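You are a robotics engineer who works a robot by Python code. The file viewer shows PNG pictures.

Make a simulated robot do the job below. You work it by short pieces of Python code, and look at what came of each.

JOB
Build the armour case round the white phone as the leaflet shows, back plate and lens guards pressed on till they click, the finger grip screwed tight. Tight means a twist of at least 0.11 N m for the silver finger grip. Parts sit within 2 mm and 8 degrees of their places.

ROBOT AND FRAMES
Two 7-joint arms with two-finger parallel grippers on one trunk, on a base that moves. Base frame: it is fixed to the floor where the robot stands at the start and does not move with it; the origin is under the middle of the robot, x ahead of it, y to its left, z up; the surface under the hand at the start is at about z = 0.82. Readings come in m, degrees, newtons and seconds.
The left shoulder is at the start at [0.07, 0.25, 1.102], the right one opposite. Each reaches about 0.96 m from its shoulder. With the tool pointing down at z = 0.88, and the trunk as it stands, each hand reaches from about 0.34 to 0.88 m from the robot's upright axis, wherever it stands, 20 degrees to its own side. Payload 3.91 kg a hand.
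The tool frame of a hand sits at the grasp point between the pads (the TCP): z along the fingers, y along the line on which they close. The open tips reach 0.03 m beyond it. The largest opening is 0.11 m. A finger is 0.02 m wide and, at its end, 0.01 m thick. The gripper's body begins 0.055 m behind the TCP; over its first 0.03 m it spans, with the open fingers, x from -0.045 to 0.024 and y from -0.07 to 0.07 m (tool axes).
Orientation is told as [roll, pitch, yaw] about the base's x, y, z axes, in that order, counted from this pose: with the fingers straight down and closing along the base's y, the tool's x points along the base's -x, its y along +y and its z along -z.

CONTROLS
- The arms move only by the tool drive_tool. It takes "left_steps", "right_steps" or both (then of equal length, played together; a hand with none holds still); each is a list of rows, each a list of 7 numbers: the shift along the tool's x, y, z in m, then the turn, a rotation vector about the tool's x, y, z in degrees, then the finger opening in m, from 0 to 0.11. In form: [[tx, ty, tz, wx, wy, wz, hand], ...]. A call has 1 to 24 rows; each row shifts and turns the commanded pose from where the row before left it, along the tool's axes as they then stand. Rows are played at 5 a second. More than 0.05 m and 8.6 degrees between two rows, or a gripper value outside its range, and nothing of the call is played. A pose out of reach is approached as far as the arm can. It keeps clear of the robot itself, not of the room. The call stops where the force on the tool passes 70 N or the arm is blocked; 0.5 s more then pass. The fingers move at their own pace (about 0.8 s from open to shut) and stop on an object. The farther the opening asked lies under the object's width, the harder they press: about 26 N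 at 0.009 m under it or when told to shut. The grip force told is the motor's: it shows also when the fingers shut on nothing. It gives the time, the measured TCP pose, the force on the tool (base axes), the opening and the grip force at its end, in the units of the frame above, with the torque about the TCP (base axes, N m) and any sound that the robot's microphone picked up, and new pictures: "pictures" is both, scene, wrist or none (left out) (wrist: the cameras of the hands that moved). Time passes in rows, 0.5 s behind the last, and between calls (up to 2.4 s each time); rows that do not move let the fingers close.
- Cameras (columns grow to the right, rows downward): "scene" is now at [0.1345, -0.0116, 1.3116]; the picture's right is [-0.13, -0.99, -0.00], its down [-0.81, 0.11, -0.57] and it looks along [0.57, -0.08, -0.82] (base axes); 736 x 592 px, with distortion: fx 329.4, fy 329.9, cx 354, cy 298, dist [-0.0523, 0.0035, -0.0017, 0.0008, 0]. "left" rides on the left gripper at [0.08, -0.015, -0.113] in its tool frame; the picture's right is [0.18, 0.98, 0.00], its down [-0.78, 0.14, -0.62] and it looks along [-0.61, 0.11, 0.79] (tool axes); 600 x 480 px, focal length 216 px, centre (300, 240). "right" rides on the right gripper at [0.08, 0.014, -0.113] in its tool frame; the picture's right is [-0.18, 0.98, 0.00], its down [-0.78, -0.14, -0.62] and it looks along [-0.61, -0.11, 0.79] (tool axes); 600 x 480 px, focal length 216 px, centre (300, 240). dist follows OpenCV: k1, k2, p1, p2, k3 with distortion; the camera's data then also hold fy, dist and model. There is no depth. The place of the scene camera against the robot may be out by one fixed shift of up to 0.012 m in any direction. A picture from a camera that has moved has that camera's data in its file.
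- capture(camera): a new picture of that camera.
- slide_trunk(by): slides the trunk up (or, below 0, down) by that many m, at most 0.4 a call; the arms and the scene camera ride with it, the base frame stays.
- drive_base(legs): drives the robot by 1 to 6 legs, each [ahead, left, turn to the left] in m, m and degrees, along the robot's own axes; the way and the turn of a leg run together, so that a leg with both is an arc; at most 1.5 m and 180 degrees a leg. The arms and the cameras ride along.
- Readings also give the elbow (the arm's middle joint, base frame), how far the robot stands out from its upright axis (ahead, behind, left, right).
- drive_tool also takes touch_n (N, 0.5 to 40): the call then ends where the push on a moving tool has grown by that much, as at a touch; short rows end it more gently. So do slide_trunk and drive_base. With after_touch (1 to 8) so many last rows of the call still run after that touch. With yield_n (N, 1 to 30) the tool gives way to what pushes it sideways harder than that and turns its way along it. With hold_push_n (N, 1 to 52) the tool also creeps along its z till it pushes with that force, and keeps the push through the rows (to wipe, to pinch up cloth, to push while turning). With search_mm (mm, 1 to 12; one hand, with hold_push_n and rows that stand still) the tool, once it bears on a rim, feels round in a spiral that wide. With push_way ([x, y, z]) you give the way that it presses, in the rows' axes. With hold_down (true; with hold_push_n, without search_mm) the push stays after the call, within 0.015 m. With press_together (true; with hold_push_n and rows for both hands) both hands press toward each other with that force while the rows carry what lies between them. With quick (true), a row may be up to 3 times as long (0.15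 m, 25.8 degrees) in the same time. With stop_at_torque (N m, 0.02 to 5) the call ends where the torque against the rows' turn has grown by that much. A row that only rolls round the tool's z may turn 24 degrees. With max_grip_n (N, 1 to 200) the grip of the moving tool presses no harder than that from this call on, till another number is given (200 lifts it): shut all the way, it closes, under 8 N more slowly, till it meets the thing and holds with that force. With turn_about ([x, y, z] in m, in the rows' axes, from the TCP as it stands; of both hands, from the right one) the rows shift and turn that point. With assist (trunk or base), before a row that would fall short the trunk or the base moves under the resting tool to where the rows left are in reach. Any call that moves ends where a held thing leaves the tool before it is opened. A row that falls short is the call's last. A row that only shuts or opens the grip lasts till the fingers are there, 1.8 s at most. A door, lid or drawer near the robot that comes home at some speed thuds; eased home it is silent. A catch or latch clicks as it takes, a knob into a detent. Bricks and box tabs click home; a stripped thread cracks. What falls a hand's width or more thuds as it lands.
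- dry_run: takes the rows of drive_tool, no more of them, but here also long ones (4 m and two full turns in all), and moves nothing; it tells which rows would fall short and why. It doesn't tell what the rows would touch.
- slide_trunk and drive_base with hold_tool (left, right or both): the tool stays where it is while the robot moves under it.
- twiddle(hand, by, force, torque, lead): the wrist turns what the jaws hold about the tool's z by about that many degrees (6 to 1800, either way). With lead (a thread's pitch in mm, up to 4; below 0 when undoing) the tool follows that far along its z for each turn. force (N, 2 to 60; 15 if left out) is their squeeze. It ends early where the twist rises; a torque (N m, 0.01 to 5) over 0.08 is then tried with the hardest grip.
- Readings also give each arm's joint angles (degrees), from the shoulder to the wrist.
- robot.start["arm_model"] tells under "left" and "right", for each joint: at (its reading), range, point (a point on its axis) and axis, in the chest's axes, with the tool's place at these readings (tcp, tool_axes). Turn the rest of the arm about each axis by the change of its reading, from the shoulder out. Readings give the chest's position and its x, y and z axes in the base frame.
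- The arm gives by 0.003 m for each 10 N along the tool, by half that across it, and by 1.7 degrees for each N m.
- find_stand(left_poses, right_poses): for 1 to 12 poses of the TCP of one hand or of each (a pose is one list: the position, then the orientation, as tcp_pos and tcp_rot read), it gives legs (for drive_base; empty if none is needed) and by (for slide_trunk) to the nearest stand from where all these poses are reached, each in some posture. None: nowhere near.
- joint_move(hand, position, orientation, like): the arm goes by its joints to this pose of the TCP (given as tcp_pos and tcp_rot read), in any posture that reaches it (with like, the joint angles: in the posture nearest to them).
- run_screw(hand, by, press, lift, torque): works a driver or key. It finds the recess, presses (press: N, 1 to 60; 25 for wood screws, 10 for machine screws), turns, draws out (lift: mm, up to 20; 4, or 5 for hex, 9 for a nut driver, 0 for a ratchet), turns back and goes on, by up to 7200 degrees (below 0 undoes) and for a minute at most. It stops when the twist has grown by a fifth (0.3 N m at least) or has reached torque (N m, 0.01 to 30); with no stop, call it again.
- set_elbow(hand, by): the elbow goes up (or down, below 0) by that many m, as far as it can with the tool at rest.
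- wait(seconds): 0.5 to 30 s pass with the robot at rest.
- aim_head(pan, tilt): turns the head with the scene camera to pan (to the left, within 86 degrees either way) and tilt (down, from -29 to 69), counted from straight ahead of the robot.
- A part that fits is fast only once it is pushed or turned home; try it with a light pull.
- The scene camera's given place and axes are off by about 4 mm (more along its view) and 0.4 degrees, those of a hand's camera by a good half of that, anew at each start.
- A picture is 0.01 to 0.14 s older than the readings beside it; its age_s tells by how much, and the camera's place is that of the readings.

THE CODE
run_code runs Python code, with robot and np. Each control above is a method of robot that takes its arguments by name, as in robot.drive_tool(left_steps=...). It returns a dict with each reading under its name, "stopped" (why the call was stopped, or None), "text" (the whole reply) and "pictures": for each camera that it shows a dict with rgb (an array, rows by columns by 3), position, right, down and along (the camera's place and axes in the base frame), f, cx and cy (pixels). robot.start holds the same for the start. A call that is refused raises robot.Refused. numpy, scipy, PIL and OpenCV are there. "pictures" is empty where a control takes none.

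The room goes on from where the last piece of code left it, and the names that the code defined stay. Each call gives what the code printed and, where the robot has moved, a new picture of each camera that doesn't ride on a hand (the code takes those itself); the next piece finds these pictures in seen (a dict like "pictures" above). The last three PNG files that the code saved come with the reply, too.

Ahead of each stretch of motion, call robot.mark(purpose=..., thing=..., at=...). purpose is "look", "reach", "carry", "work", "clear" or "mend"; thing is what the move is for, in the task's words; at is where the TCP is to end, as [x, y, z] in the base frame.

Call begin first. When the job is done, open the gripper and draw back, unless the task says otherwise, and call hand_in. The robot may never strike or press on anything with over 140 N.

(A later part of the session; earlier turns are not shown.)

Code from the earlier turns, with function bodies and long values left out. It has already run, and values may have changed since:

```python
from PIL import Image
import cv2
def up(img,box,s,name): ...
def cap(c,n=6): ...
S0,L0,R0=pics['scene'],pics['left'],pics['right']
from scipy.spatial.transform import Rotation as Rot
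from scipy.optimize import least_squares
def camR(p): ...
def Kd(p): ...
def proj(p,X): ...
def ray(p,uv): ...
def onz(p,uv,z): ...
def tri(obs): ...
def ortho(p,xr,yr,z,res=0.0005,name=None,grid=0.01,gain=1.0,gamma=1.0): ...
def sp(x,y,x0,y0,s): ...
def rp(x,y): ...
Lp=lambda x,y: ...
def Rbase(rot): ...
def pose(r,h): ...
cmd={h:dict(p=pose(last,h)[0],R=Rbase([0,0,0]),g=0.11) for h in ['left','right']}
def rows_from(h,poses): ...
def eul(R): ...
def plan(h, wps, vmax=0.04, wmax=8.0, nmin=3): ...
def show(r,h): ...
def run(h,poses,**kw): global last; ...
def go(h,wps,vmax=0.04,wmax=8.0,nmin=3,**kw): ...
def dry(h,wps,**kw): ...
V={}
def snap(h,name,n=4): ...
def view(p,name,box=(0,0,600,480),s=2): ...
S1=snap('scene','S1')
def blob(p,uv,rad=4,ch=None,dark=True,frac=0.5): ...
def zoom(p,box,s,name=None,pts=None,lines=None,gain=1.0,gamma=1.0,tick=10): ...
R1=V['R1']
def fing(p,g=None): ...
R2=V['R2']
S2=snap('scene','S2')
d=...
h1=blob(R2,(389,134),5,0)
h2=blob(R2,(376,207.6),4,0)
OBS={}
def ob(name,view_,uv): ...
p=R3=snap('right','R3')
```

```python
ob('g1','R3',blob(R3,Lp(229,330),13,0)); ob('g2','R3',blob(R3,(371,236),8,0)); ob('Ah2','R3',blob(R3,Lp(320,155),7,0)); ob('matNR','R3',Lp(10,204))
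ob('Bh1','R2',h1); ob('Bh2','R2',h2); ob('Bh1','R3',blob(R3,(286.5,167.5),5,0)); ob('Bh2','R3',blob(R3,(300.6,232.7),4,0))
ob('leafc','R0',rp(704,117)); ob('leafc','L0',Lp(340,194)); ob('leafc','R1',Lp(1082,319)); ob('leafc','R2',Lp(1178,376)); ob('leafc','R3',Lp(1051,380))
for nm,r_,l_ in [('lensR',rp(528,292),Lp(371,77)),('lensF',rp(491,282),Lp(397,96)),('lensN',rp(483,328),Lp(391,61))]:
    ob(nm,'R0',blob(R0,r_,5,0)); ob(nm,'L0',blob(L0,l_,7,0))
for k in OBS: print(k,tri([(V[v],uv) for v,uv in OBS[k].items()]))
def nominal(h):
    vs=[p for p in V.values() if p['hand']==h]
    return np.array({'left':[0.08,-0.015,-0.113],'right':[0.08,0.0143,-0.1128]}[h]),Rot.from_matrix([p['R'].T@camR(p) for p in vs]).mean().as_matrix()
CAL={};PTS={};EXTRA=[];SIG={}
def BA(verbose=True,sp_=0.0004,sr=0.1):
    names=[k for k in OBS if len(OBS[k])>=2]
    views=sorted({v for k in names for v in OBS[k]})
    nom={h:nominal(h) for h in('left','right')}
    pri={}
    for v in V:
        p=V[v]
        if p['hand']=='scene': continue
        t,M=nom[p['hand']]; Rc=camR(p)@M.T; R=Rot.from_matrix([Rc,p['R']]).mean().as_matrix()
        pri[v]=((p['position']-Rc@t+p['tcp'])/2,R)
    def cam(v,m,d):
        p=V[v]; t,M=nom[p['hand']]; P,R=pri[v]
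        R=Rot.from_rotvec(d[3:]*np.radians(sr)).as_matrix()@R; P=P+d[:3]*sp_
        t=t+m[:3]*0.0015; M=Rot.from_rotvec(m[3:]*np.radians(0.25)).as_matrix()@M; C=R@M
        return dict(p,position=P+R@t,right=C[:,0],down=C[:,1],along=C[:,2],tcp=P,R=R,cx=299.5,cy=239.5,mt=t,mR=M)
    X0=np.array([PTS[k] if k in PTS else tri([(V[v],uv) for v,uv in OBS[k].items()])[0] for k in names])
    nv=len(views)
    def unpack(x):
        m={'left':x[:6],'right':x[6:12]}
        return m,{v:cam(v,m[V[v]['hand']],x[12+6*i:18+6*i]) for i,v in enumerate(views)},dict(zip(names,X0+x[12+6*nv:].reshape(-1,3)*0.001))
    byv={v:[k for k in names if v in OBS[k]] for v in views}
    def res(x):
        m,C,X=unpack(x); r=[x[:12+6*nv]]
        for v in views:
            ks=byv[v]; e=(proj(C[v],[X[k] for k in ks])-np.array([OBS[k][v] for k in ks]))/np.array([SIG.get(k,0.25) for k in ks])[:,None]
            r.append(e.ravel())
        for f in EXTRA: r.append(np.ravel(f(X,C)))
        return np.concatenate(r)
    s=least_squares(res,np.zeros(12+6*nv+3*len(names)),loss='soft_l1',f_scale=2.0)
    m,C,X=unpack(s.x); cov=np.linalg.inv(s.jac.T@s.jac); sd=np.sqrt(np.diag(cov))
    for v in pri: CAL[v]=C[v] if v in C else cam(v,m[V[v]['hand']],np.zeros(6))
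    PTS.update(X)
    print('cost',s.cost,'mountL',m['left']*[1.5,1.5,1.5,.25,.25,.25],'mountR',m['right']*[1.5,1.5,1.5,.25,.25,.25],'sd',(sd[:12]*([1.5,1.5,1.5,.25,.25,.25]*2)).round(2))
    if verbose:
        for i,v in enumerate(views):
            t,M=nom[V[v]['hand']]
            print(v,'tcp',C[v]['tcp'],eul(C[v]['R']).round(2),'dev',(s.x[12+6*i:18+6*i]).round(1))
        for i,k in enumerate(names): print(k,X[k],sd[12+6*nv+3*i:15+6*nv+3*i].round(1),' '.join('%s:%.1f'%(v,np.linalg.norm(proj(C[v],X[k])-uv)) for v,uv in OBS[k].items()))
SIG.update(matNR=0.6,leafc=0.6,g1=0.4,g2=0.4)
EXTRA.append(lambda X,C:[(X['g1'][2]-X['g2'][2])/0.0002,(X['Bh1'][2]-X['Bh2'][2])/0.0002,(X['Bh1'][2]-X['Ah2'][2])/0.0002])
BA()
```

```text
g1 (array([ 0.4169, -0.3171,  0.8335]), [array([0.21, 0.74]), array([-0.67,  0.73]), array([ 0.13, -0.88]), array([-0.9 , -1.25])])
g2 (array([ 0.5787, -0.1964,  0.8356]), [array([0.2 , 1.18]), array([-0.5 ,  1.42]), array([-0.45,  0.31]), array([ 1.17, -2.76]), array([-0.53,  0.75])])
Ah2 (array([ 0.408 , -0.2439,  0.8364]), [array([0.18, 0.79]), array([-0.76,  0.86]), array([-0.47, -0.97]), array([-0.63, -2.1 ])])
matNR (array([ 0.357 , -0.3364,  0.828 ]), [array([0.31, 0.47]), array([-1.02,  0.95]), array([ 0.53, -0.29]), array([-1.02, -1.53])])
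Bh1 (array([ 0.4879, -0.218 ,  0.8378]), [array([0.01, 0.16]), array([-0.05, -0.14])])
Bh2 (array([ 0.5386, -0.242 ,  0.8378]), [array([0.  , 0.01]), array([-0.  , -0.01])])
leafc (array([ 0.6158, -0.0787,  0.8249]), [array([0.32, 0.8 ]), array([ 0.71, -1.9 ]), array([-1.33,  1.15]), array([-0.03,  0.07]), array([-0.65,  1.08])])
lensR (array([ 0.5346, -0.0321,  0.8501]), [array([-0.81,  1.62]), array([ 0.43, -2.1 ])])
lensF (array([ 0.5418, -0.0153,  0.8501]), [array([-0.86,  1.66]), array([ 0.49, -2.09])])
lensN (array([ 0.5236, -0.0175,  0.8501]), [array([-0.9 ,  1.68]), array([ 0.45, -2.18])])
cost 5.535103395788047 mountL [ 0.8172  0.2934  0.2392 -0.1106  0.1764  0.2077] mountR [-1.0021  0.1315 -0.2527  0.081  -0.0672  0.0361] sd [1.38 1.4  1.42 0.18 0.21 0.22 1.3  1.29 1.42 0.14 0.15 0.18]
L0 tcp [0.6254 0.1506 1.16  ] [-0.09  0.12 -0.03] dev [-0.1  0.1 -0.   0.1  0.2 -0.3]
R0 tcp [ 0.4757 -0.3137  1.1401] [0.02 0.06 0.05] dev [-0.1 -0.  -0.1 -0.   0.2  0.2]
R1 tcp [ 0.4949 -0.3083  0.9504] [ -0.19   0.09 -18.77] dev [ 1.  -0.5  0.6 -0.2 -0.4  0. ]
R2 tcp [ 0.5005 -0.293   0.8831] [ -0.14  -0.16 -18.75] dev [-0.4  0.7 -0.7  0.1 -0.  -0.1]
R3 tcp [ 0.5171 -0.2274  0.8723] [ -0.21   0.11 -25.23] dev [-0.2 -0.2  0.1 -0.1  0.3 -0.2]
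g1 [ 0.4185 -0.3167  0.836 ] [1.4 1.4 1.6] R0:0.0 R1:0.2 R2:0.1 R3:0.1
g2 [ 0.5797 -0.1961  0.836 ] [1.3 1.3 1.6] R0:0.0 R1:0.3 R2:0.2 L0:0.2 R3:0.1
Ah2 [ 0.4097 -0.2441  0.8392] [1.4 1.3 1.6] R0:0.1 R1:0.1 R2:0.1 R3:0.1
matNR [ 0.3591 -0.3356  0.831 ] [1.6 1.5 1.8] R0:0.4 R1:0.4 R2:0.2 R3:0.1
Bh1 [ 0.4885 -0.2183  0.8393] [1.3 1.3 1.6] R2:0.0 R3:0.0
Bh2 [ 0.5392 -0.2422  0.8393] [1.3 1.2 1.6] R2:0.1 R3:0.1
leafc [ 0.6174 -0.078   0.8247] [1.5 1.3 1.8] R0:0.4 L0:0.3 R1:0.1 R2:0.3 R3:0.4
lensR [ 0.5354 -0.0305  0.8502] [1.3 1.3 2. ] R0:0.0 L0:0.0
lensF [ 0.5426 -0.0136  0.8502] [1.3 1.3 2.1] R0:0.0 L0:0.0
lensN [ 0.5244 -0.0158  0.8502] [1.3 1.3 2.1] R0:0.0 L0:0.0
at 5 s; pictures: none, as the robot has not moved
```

```python
def sync(h,v):
    cmd[h]['p']=CAL[v]['tcp'].copy(); cmd[h]['R']=CAL[v]['R'].copy()
def still(h,g,n=1,at=None):
    p,R=(cmd[h]['p'],cmd[h]['R']) if at is None else at[:2]
    return [(p,R,g)]*n
sync('right','R3')
ps=plan('right',[([0.5139,-0.2303,0.8627],-25.2,0.024)],vmax=0.01)
r=run('right',ps+still('right',0.0,1,ps[-1]),max_grip_n=20)
p=R4=snap('right','R4'); view(p,'a.png'); zoom(p,(230,110,400,280),7,'b.png')
```

```text
t 7.5 stop: None | pos [0.5126, -0.2327, 0.8641] rot [0.5, 0.0, -25.2] F [0.7, -0.5, 0.0] M [-0.01, 0.0, 0.01] gap 0.0086 grip 18.7 q [86.0, 52.4, -92.5, 116.2, -94.8, 85.6, -90.8]
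   right joints allow a turn about the tool's z of : [260.0, -80.0]
   cmd [ 0.5139 -0.2303  0.8627] [  0.    0.  -25.2]
R4 cam in tool [ 0.0794  0.0175 -0.1127] in cmd [ 0.0796  0.0138 -0.1142] [-27.4107 -33.1433  96.1011]
at 8 s; pictures: scene, a.png, b.png
```

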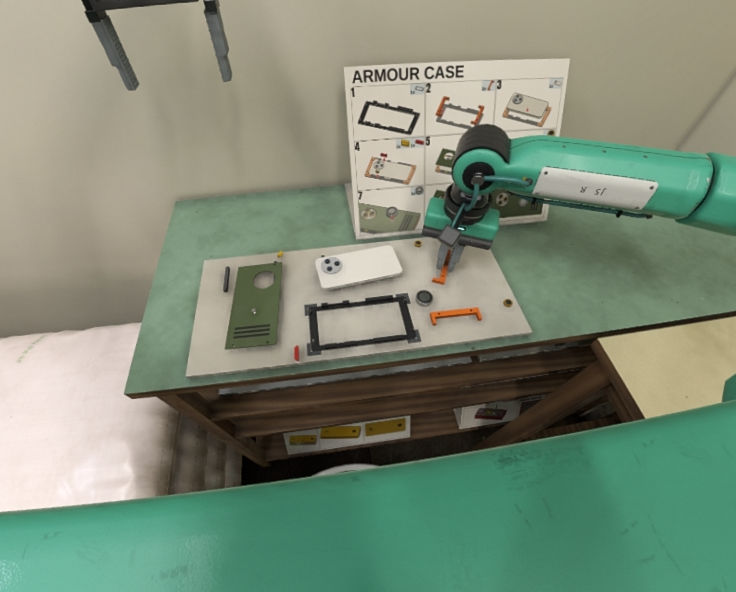

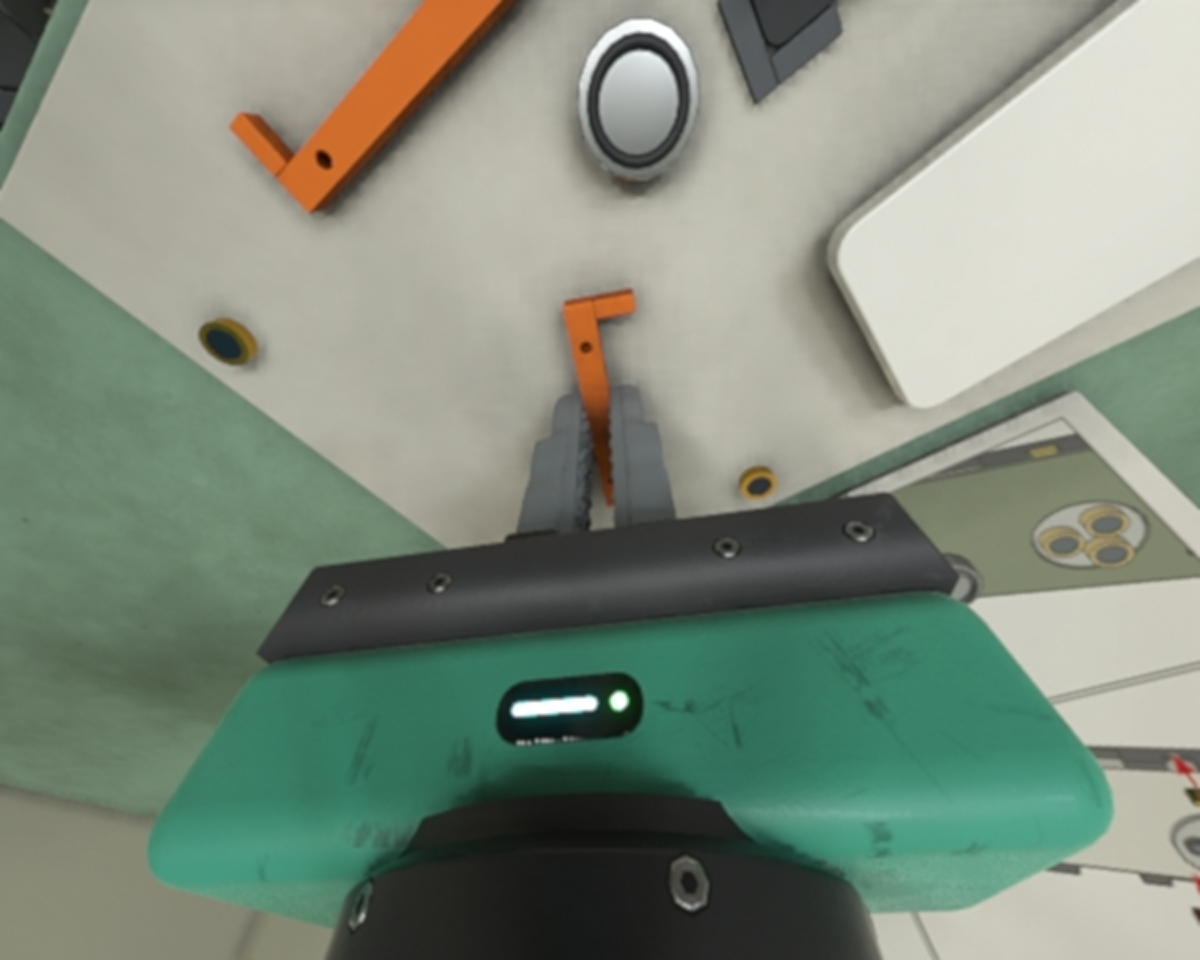

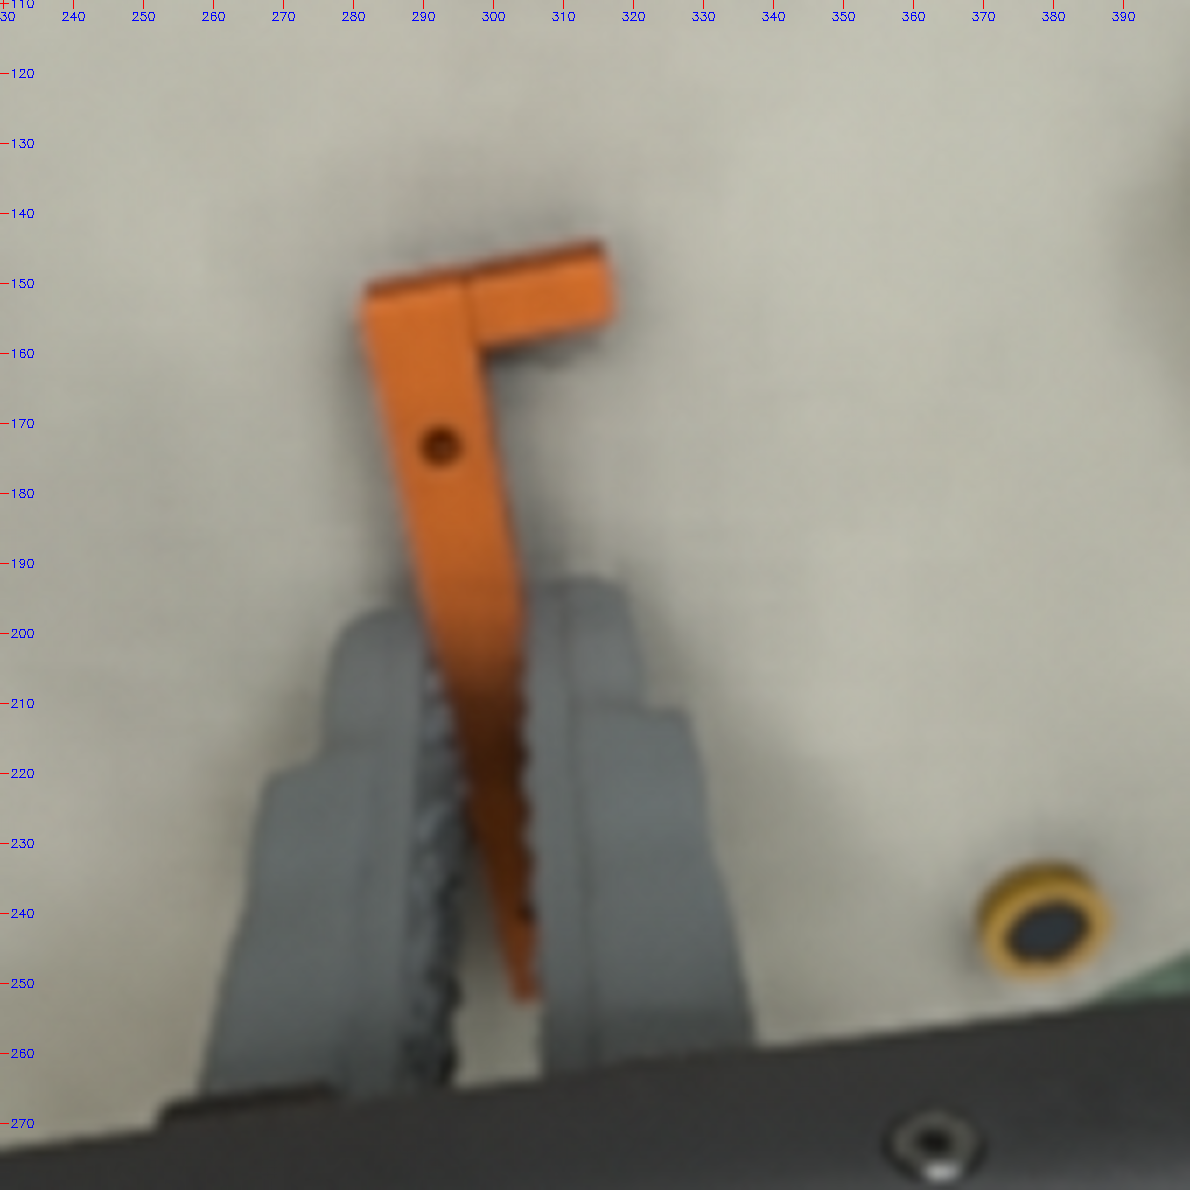

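```python
ob('g1','R4',blob(R4,Lp(224,341),13,0)); ob('g2','R4',blob(R4,(379,243),8,0)); ob('Ah2','R4',blob(R4,Lp(323,159),7,0)); ob('leafc','R4',Lp(1076,390))
ob('stopFR','R4',Lp(757,104)); ob('stopFR','R3',Lp(730,101)); ob('stopFR','R2',Lp(1009,41)); ob('stopFR','R1',Lp(925,64)); SIG['stopFR']=0.6
import inspect
WC=[0.5]
def BA(verbose=True,sp_=0.0005,sr=0.1,only=None):
    names=[k for k in OBS if len(OBS[k])>=2]
    views=sorted({v for k in names for v in OBS[k]})
    nom={h:nominal(h) for h in('left','right')}
    pri={}; w=WC[0]
    for v in V:
        p=V[v]
        if p['hand']=='scene': continue
        t,M=nom[p['hand']]; Rc=camR(p)@M.T; R=Rot.from_matrix([Rc,p['R']]).mean([w+1e-9,1-w+1e-9]).as_matrix()
        pri[v]=(w*(p['position']-Rc@t)+(1-w)*p['tcp'],R)
    def cam(v,m,d):
        p=V[v]; t,M=nom[p['hand']]; P,R=pri[v]
        R=cv2.Rodrigues(d[3:]*np.radians(sr))[0]@R; P=P+d[:3]*sp_
        t=t+m[:3]*0.0015; M=cv2.Rodrigues(m[3:]*np.radians(0.25))[0]@M; C=R@M
        return dict(p,position=P+R@t,right=C[:,0],down=C[:,1],along=C[:,2],tcp=P,R=R,cx=299.5,cy=239.5,mt=t,mR=M,C=C)
    X0=np.array([PTS[k] if k in PTS else tri([(V[v],uv) for v,uv in OBS[k].items()])[0] for k in names])
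    nv=len(views)
    def unpack(x):
        m={'left':x[:6],'right':x[6:12]}; XA=X0+x[12+6*nv:].reshape(-1,3)*0.001
        return m,{v:cam(v,m[V[v]['hand']],x[12+6*i:18+6*i]) for i,v in enumerate(views)},dict(zip(names,XA)),XA
    byv={v:[i for i,k in enumerate(names) if v in OBS[k]] for v in views}
    uvs={v:np.array([OBS[names[i]][v] for i in byv[v]]) for v in views}; sg={v:np.array([SIG.get(names[i],0.25) for i in byv[v]])[:,None] for v in views}
    def res(x):
        m,C,X,XA=unpack(x); r=[x[:12+6*nv]]
        for v in views:
            c=(XA[byv[v]]-C[v]['position'])@C[v]['C']
            r.append(((c[:,:2]/c[:,2:]*C[v]['f']+[299.5,239.5]-uvs[v])/sg[v]).ravel())
        for f in EXTRA: r.append(np.ravel(f(X,C)))
        return np.concatenate(r)
    s=least_squares(res,np.zeros(12+6*nv+3*len(names)),loss='soft_l1',f_scale=2.0,max_nfev=25,ftol=1e-4)
    m,C,X,XA=unpack(s.x); cov=np.linalg.inv(s.jac.T@s.jac); sd=np.sqrt(np.diag(cov))
    for v in pri: CAL[v]=C[v] if v in C else cam(v,m[V[v]['hand']],np.zeros(6))
    PTS.update(X)
    print('cost',round(s.cost,1),'mountL',(m['left']*[1.5,1.5,1.5,.25,.25,.25]).round(2),'mountR',(m['right']*[1.5,1.5,1.5,.25,.25,.25]).round(2),'sd',(sd[:12]*([1.5,1.5,1.5,.25,.25,.25]*2)).round(2))
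    if verbose:
        for i,v in enumerate(views):
            if only is None or v in only: print(v,'tcp',C[v]['tcp'],eul(C[v]['R']).round(2),'dev',(s.x[12+6*i:18+6*i]).round(1),'-cmd',(1000*(C[v]['tcp']-V[v]['cmd']['p'])).round(1))
        for i,k in enumerate(names):
            if only is None or any(v in OBS[k] for v in only): print(k,X[k],sd[12+6*nv+3*i:15+6*nv+3*i].round(1),' '.join('%s:%.1f'%(v,np.linalg.norm(proj(C[v],X[k])-uv)) for v,uv in OBS[k].items()))
for w in (0,0.5,1.0):
    WC[0]=w; BA(False,0.0001,0.02)
WC[0]=1.0; BA()
```

```text
cost 39.4 mountL [ 0.84  0.55  0.59 -0.24  0.21  0.28] mountR [-0.3   4.32 -0.29  0.14 -0.2   0.11] sd [1.36 1.41 1.44 0.18 0.21 0.22 1.09 1.65 1.42 0.09 0.12 0.15]
cost 14.9 mountL [ 0.3   0.43  0.45 -0.18  0.08  0.22] mountR [-1.09  2.32 -0.49  0.14 -0.22  0.14] sd [1.28 1.38 1.42 0.17 0.19 0.21 1.11 1.36 1.43 0.09 0.1  0.13]
cost 24.3 mountL [-0.31  0.26  0.37 -0.14 -0.05  0.16] mountR [-1.86  0.64 -0.66  0.16 -0.24  0.2 ] sd [1.28 1.37 1.42 0.17 0.19 0.2  1.18 1.15 1.45 0.09 0.1  0.12]
cost 7.1 mountL [ 0.37  0.35  0.22 -0.12  0.08  0.15] mountR [-1.11 -0.64 -0.26  0.08 -0.14  0.07] sd [1.33 1.4  1.42 0.18 0.2  0.22 1.31 1.32 1.42 0.14 0.15 0.19]
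L0 tcp [0.6246 0.1502 1.1601] [-0.08  0.11 -0.03] dev [-0.1  0.1 -0.   0.2  0.1 -0.3] -cmd [-1.7 -0.7  0.2]
R0 tcp [ 0.4754 -0.3139  1.1396] [0.11 0.05 0.06] dev [ 0.1  0.1  0.1  0.2 -0.2  0. ] -cmd [-0.7 -0.6 -1. ]
R1 tcp [ 0.4952 -0.3082  0.9504] [ -0.16   0.03 -18.78] dev [ 0.7 -0.4  0.3 -0.3 -0.1 -0.1] -cmd [-1.8 -2.2  0.4]
R2 tcp [ 0.5009 -0.2928  0.8829] [ -0.13  -0.25 -18.76] dev [-0.   0.7 -0.6  0.3 -0.1  0.4] -cmd [1.9 1.5 0.9]
R3 tcp [ 0.5178 -0.2272  0.8719] [ -0.15   0.19 -25.26] dev [-0.4  0.7  0.6 -0.   0.4 -0.2] -cmd [ 1.8  2.  -1.1]
R4 tcp [ 0.5141 -0.2309  0.8638] [  0.31   0.07 -25.17] dev [-0.3 -1.4 -0.3 -0.1  0.  -0.1] -cmd [ 0.2 -0.6  1.1]
g1 [ 0.4188 -0.3176  0.8355] [1.4 1.4 1.6] R0:0.0 R1:0.1 R2:0.1 R3:0.2 R4:0.1
g2 [ 0.5805 -0.1967  0.8355] [1.3 1.3 1.6] R0:0.2 R1:0.2 R2:0.2 L0:0.2 R3:0.1 R4:0.1
Ah2 [ 0.4101 -0.2448  0.8385] [1.4 1.4 1.6] R0:0.1 R1:0.1 R2:0.1 R3:0.1 R4:0.0
matNR [ 0.3594 -0.3364  0.8304] [1.6 1.6 1.8] R0:0.4 R1:0.3 R2:0.2 R3:0.1
Bh1 [ 0.4891 -0.2189  0.8386] [1.3 1.3 1.6] R2:0.1 R3:0.1
Bh2 [ 0.5399 -0.243   0.8387] [1.4 1.3 1.6] R2:0.1 R3:0.2
leafc [ 0.6182 -0.0785  0.8242] [1.5 1.4 1.8] R0:0.3 L0:0.3 R1:0.3 R2:0.5 R3:0.2 R4:0.3
lensR [ 0.5359 -0.0309  0.8496] [1.3 1.3 2.1] R0:0.0 L0:0.0
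lensF [ 0.5431 -0.0141  0.8496] [1.3 1.3 2.1] R0:0.0 L0:0.0
lensN [ 0.5249 -0.0162  0.8496] [1.3 1.3 2.1] R0:0.0 L0:0.0
stopFR [ 0.4658 -0.1475  0.8299] [1.3 1.4 1.9] R4:0.2 R3:0.4 R2:0.3 R1:0.1
at 8 s; pictures: none, as the robot has not moved
```

```python
WC[0]=0.5; BA(False)
SO={'g1':blob(S0,sp(1108,573,350,220,7),4,0),'g2':blob(S0,sp(478,158,350,220,7),4,0),'Ah2':blob(S0,sp(847,630,350,220,7),3,0),'matNR':sp(1277,781,350,220,7),'leafc':sp(44,133,350,220,7),
'lensR':blob(S0,sp(1098,301,180,220,7),4,0),'lensF':blob(S0,sp(1030,288,180,220,7),4,0),'lensN':blob(S0,sp(1045,339,180,220,7),4,0)}
def scal(p,x):
    C=cv2.Rodrigues(x[3:]*np.radians(0.4))[0]@camR(p); return dict(p,position=p['position']+x[:3]*0.006,right=C[:,0],down=C[:,1],along=C[:,2])
s=least_squares(lambda x:np.r_[x,np.ravel([(proj(scal(S0,x),PTS[k])-SO[k])/0.3 for k in SO])],np.zeros(6)); SX=s.x; print(SX,s.fun[6:].round(1))
SC=scal(S2,SX)
ortho(SC,(0.34,0.47),(-0.16,0.07),0.834,0.00018,'a.png',0.01,gamma=0.6)
ortho(CAL['R0'],(0.34,0.47),(-0.16,0.07),0.834,0.00018,'b.png',0.01,gamma=0.6)
c=CAL['R4']; a=onz(c,blob(R4,(292.5,173.3),5,0),PTS['Bh1'][2]); b=onz(c,(305,240),PTS['Bh1'][2]); print(c['R'].T@(a-c['tcp']),c['R'].T@(b-c['tcp']))
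```

```text
cost 5.7 mountL [ 0.84  0.28  0.22 -0.1   0.18  0.21] mountR [-1.04  0.03 -0.22  0.07 -0.05  0.03] sd [1.39 1.39 1.42 0.18 0.22 0.23 1.31 1.29 1.42 0.14 0.15 0.19]
[ 0.2846  0.3318 -1.5457  0.3713 -0.5733 -0.419 ] [ 0.2  0.1  0.6 -0.5  0.1  0.3 -0.7 -0.2  0.3 -0.1  0.1 -0.  -0.1  0.3 -0.3  0.2]
[0.0281 0.0002 0.0247] [-0.0281 -0.0008  0.0246]
at 8 s; pictures: a.png, b.png
```

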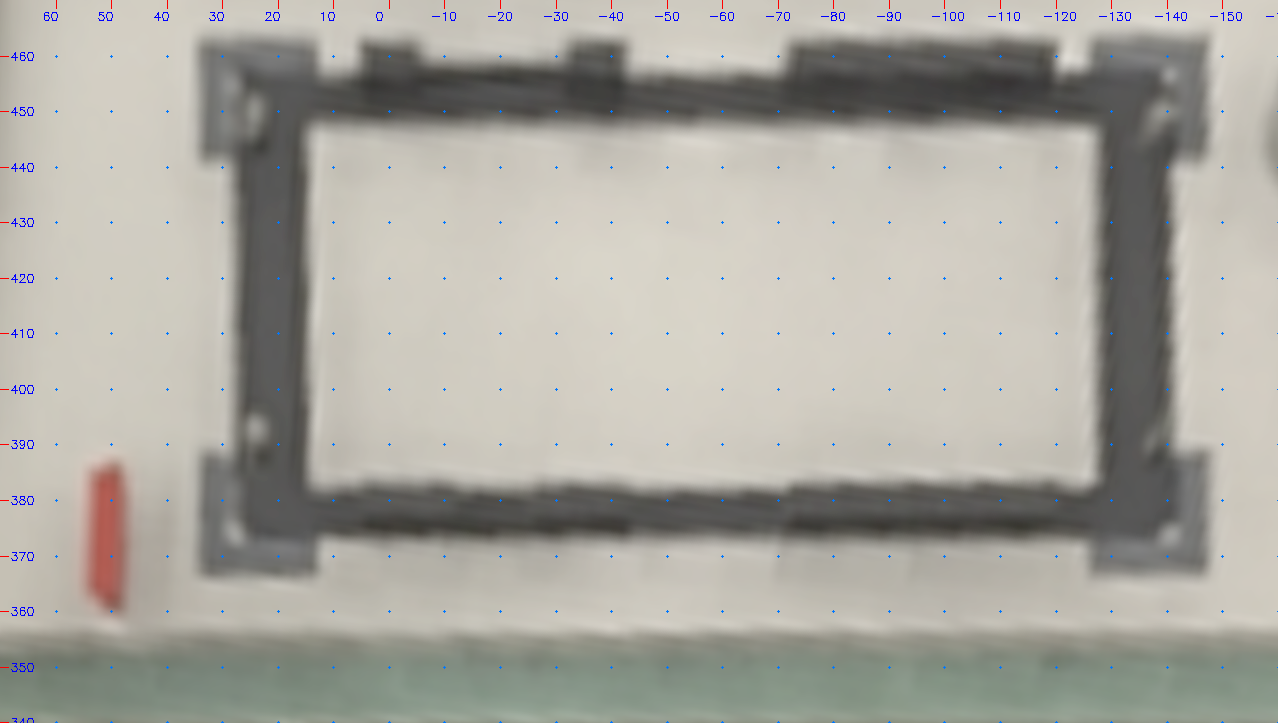

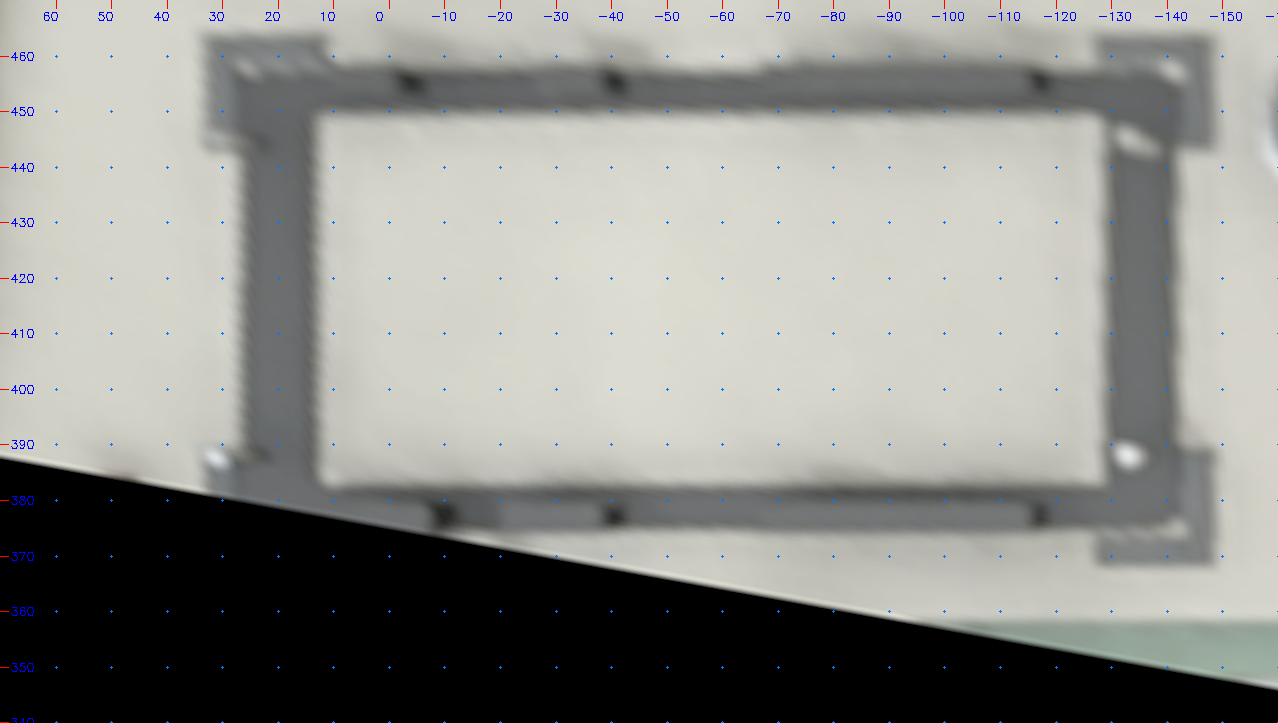

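```python
sync('right','R4')
robot.mark(purpose='carry',thing='orange bumper',at=[0.4155,-0.1365,0.866])
r=go('right',[([0.509,-0.229,0.890],-24,0),([0.465,-0.203,0.902],-12,0),([0.418,-0.166,0.889],-0.3,0)],vmax=0.025)
p=R5=snap('right','R5'); view(p,'a.png'); zoom(p,(250,110,420,280),7,'b.png',gamma=0.7)
```

```text
t 10.0 stop: None | pos [0.4165, -0.1647, 0.8899] rot [-0.3, 0.0, -0.5] F [-0.3, 0.3, -0.1] M [0.02, 0.02, -0.01] gap 0.0086 grip 18.8 q [88.1, 47.1, -91.9, 131.5, -93.3, 88.8, -95.1]
   right joints allow a turn about the tool's z of : [260.0, -70.0]
   cmd [ 0.418 -0.166  0.889] [ 0.   0.  -0.3]
R5 cam in tool [ 0.0784  0.0137 -0.1126] in cmd [ 0.0799  0.0159 -0.1134] [-27.5159 -33.1422  96.1458]
at 10 s; pictures: scene, a.png, b.png
```

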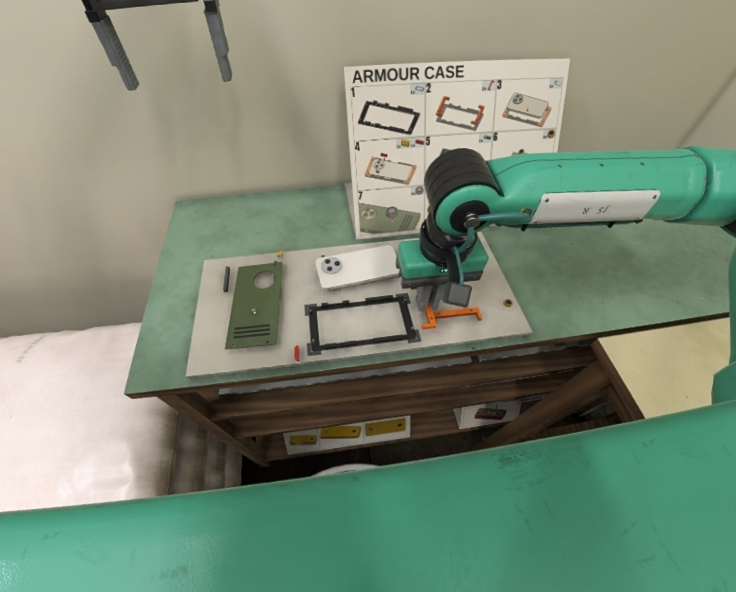

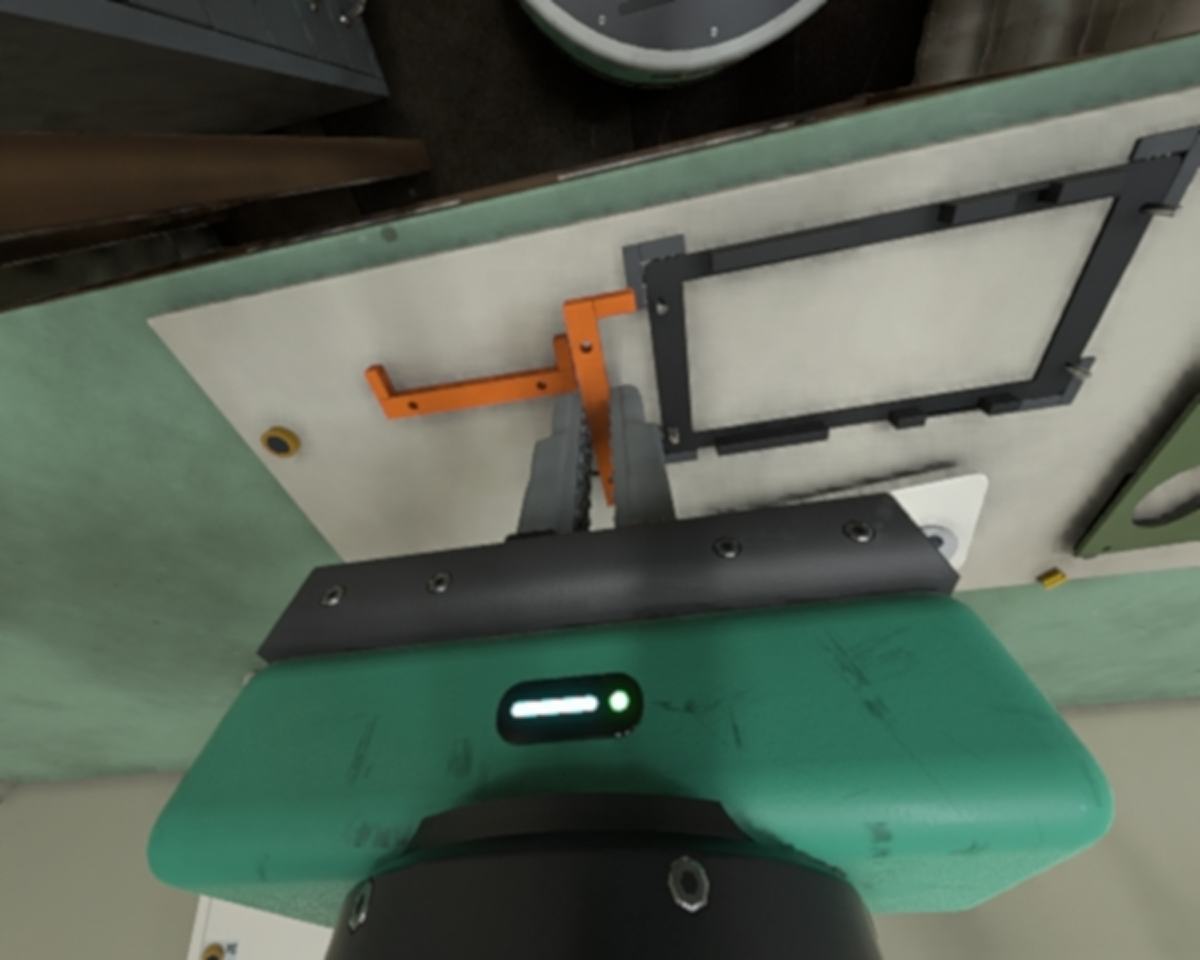

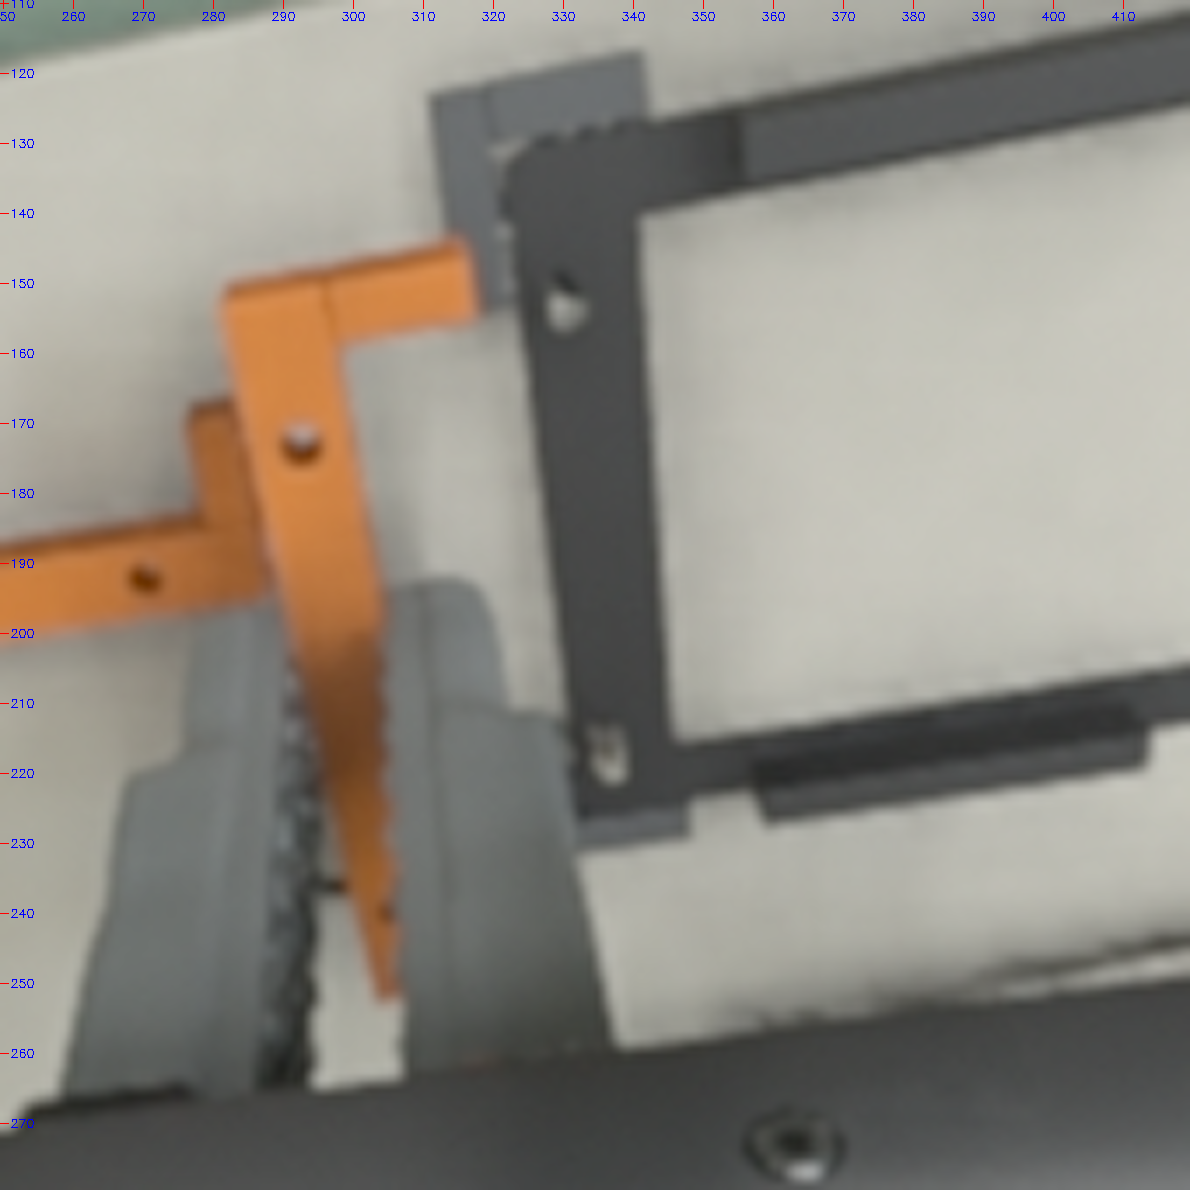

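```python
from scipy.ndimage import map_coordinates, gaussian_filter1d
def edgepts(p,a,b,w=3.0,ch=None,sign=0,n=None):
    im=p['rgb'].astype(float); g=im.mean(2) if ch is None else im@np.array(ch,float)
    a,b=np.array(a,float),np.array(b,float); L=np.linalg.norm(b-a); t=(b-a)/L; nrm=np.array([-t[1],t[0]])
    out=[]; s=np.arange(-w-1,w+1.01,0.1)
    for f in np.linspace(0,1,n or max(3,int(L))):
        c=a+f*(b-a); q=c+s[:,None]*nrm
        v=map_coordinates(g,[q[:,1],q[:,0]],order=1); d=gaussian_filter1d(v,5,order=1); d=np.abs(d) if sign==0 else d*sign
        i=10+np.argmax(d[10:-10]); lo=hi=i
        while lo>0 and d[lo]>0.5*d[i]: lo-=1
        while hi<len(s)-1 and d[hi]>0.5*d[i]: hi+=1
        ww=np.clip(d[lo:hi+1]-0.5*d[i],0,None)+1e-9; out.append(c+nrm*(s[lo:hi+1]*ww).sum()/ww.sum())
    return np.array(out)
def fitline(P):
    for it in range(3):
        c=P.mean(0); n=np.linalg.svd(P-c)[2][1]; e=(P-c)@n; k=np.abs(e)<max(0.25,2.5*1.48*np.median(np.abs(e))); P=P[k]
    return np.r_[n,-n@c]
def line(p,a,b,f0=0.1,f1=0.9,**kw):
    a,b=np.array(a,float),np.array(b,float); return fitline(edgepts(p,a+f0*(b-a),a+f1*(b-a),**kw))
def isect(l,m): x=np.cross(l,m); return x[:2]/x[2]
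def quad(p,Q,rng=None,**kw):
    ls=[line(p,Q[i],Q[(i+1)%4],*(rng[i] if rng else (0.1,0.9)),**kw) for i in range(4)]
    return np.array([isect(ls[i-1],ls[i]) for i in range(4)])
Q=quad(R5,[(341,140),(346,215.5),Lp(1032,378),Lp(1114,197)]); print(Q)
WN=['wNR','wFR','wFL','wNL']
for k,q in zip(WN,Q): ob(k,'R5',q)
Q0=quad(R0,proj(CAL['R0'],[[0.3825,-0.1295,0.834],[0.450,-0.129,0.834],[0.450,0.013,0.834],[0.3825,0.013,0.834]]),w=2)
for k,q in zip(WN,Q0): ob(k,'R0',q)
ob('g1','R5',blob(R5,Lp(278,444),9,0)); ob('Ah2','R5',blob(R5,Lp(413,405),4,0)); ob('Ah1','R5',blob(R5,(270.2,192.3),4,0)); ob('Ah1','R0',blob(R0,rp(901,573),3,0)); ob('matNR','R5',Lp(146,320))
EXTRA.append(lambda X,C:[(X[k][2]-X['wNR'][2])/0.0001 for k in WN[1:]]+[(X['Ah1'][2]-X['Ah2'][2])/0.0002])
BA(only=['R5'])
ortho(CAL['R5'],(0.35,0.48),(-0.16,0.06),PTS['wNR'][2],0.00017,'a.png',0.01,gamma=0.6)
zoom(R5,(480,50,600,220),8,'b.png',gamma=0.6)
```

```text
[[340.867  140.5292]
 [345.7586 215.7564]
 [515.4625 189.1541]
 [557.0938  97.5805]]
cost 9.1 mountL [ 0.62  0.24  0.25 -0.1   0.14  0.21] mountR [-1.34  0.4  -0.27  0.04 -0.13 -0.03] sd [1.34 1.39 1.42 0.18 0.21 0.22 1.09 1.05 1.42 0.11 0.14 0.15]
R5 tcp [ 0.4172 -0.1648  0.8895] [-0.29 -0.01 -0.44] dev [-0.2  0.5 -0.5  0.5 -0.1  0.5] -cmd [-0.8  1.2  0.5]
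g1 [ 0.4192 -0.3165  0.8365] [1.1 1.1 1.6] R0:0.1 R1:0.1 R2:0.1 R3:0.1 R4:0.2 R5:0.2
Ah2 [ 0.4104 -0.2441  0.8396] [1.1 1.  1.5] R0:0.2 R1:0.1 R2:0.1 R3:0.1 R4:0.0 R5:0.0
matNR [ 0.3599 -0.3356  0.8312] [1.2 1.1 1.6] R0:0.4 R1:0.4 R2:0.1 R3:0.0 R5:0.3
wNR [ 0.3841 -0.1275  0.8321] [1.1 1.1 1.7] R5:0.1 R0:0.2
wFR [ 0.4503 -0.1275  0.8321] [1.2 1.1 1.7] R5:0.1 R0:0.1
wFL [0.45   0.0146 0.8321] [1.3 1.4 1.7] R5:0.2 R0:0.3
wNL [0.3838 0.0142 0.8321] [1.3 1.4 1.7] R5:0.1 R0:0.2
Ah1 [ 0.4116 -0.1881  0.8396] [1.1 1.  1.5] R5:0.0 R0:0.1
at 10 s; pictures: a.png, b.png
```

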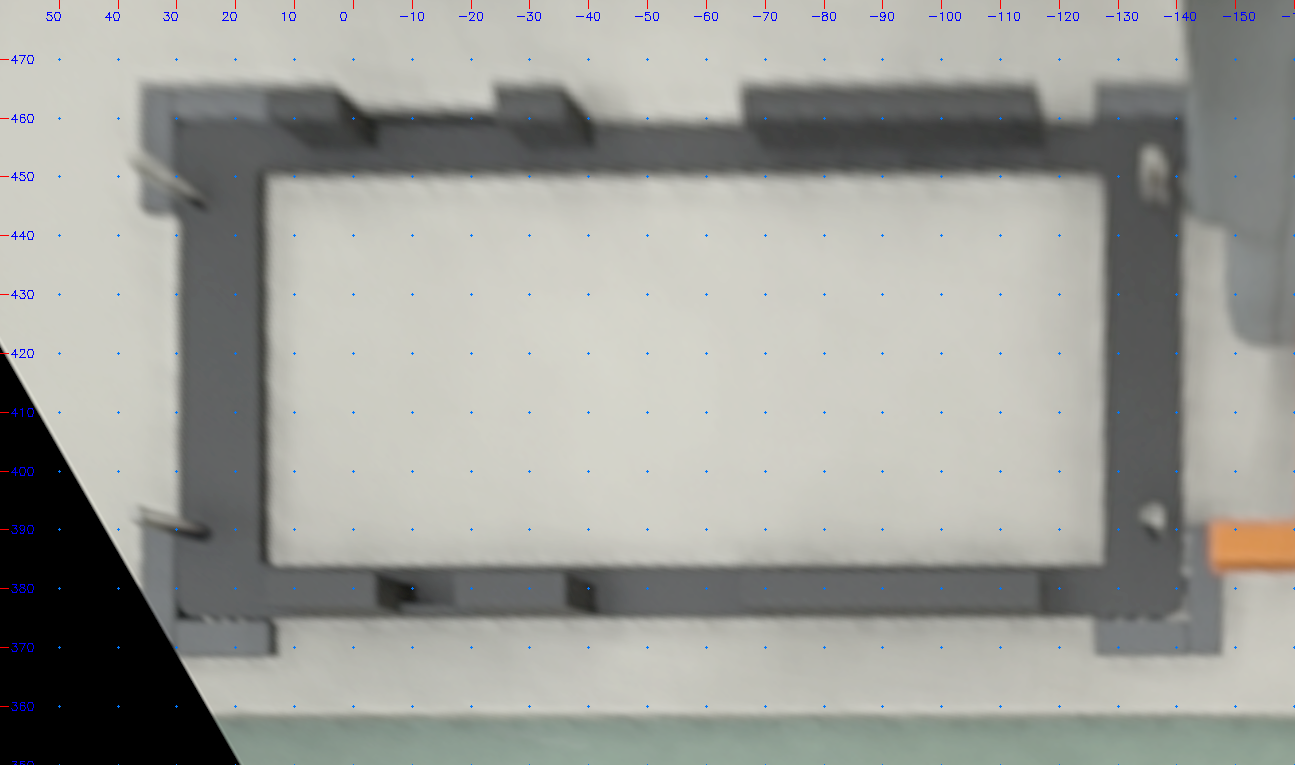

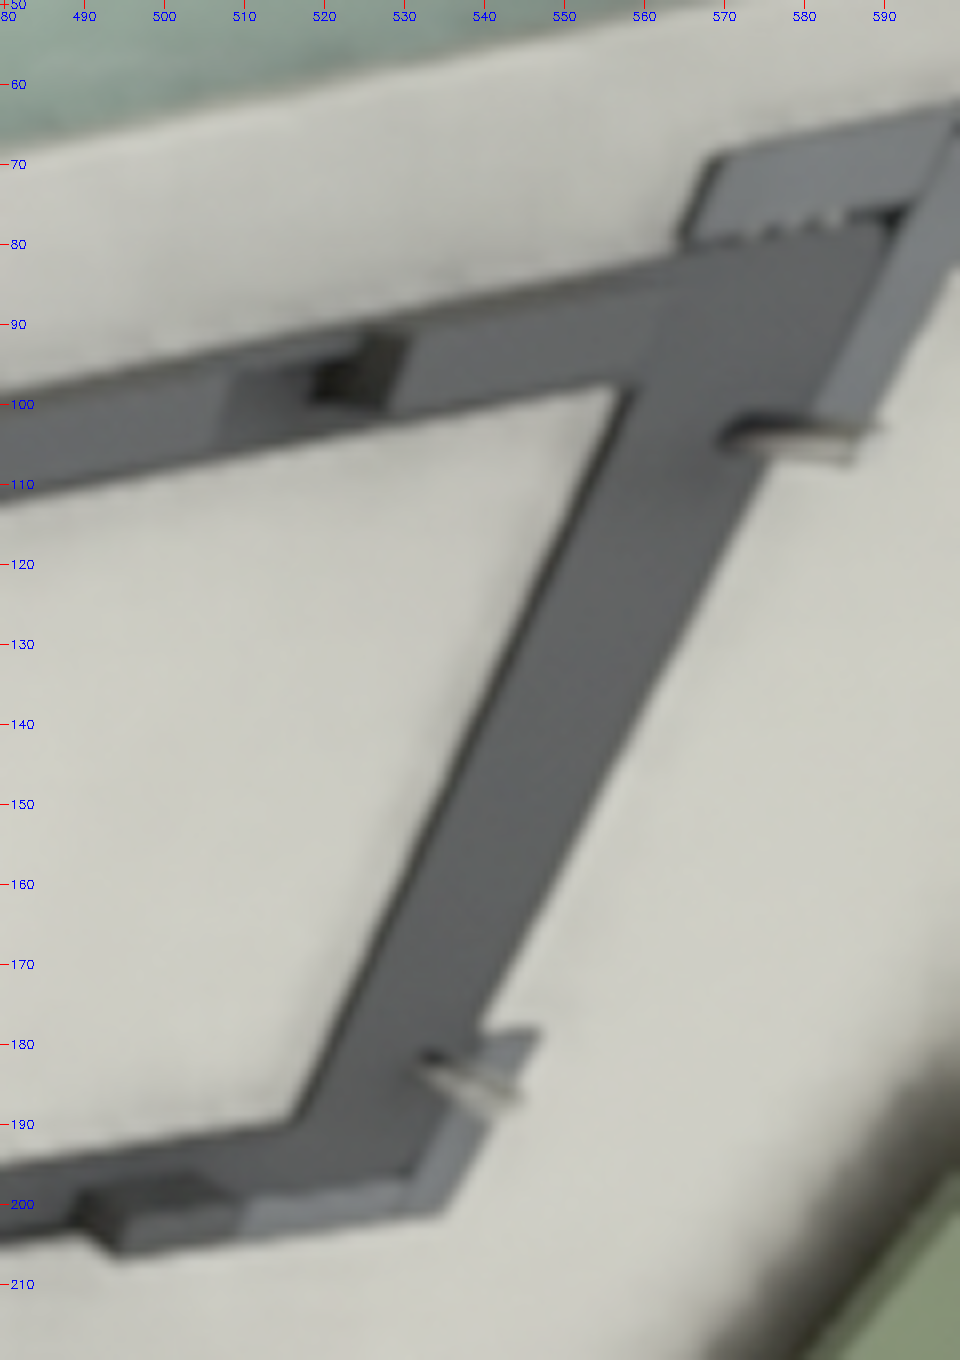

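```python
def circ(c,r,n=24): t=np.linspace(0,2*np.pi,n+1); return np.array(c)+r*np.c_[np.cos(t),np.sin(t),0*t]
def intool(c,uv,z):
    v=np.atleast_2d(ray(c,uv))@c['R']; o=c['mt']; return (o+v*((z-o[2])/v[:,2])[:,None]).squeeze()
def T(c,X): return c['tcp']+np.array(X)@c['R'].T
def bumper_in_hand(c,zt,hole):
    h=intool(c,hole,zt); out=[]
    for s in(-1,1):
        a,b=proj(c,T(c,[[h[0]+0.006,h[1]+s*0.005,zt],[0.008,h[1]+s*0.005,zt]]))
        P=intool(c,edgepts(c,a,b,2.5,ch=[0,0,1]),zt); k=np.polyfit(P[:,0],P[:,1],1); out.append((np.degrees(k[0]).round(2),np.polyval(k,h[0]).round(4)))
    return h,out
c=CAL['R4']; zt=(c['R'].T@(PTS['Bh1']-c['tcp']))[2]; hole=blob(R4,(292.5,173.3),5,0)
print(bumper_in_hand(c,zt,hole),bumper_in_hand(CAL['R5'],zt,hole),intool(c,(305.3,240),zt))
c=CAL['R5']; L=[]
for sx in(-1,1):
    for sy in(-1,1):
        for z in(0.8328,0.8438): L.append(proj(c,circ([0.4172+sx*0.028,-0.0566+sy*0.0798,z],0.0015)))
im=np.vstack([np.hstack([zoom(c,b,16,lines=L,gamma=0.6) for b in bb]) for bb in [[(315,138,347,170),(321,200,353,232)],[(563,88,595,120),(522,168,554,200)]]]); Image.fromarray(im).save('a.png')
```

```text
(array([0.0276, 0.0007, 0.0245]), [(np.float64(0.83), np.float64(-0.0038)), (np.float64(1.4), np.float64(0.0062))]) (array([0.0276, 0.0007, 0.0245]), [(np.float64(-1.14), np.float64(-0.0044)), (np.float64(-0.4), np.float64(0.0058))]) [-0.0287 -0.0001  0.0245]
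at 10 s; pictures: a.png
```

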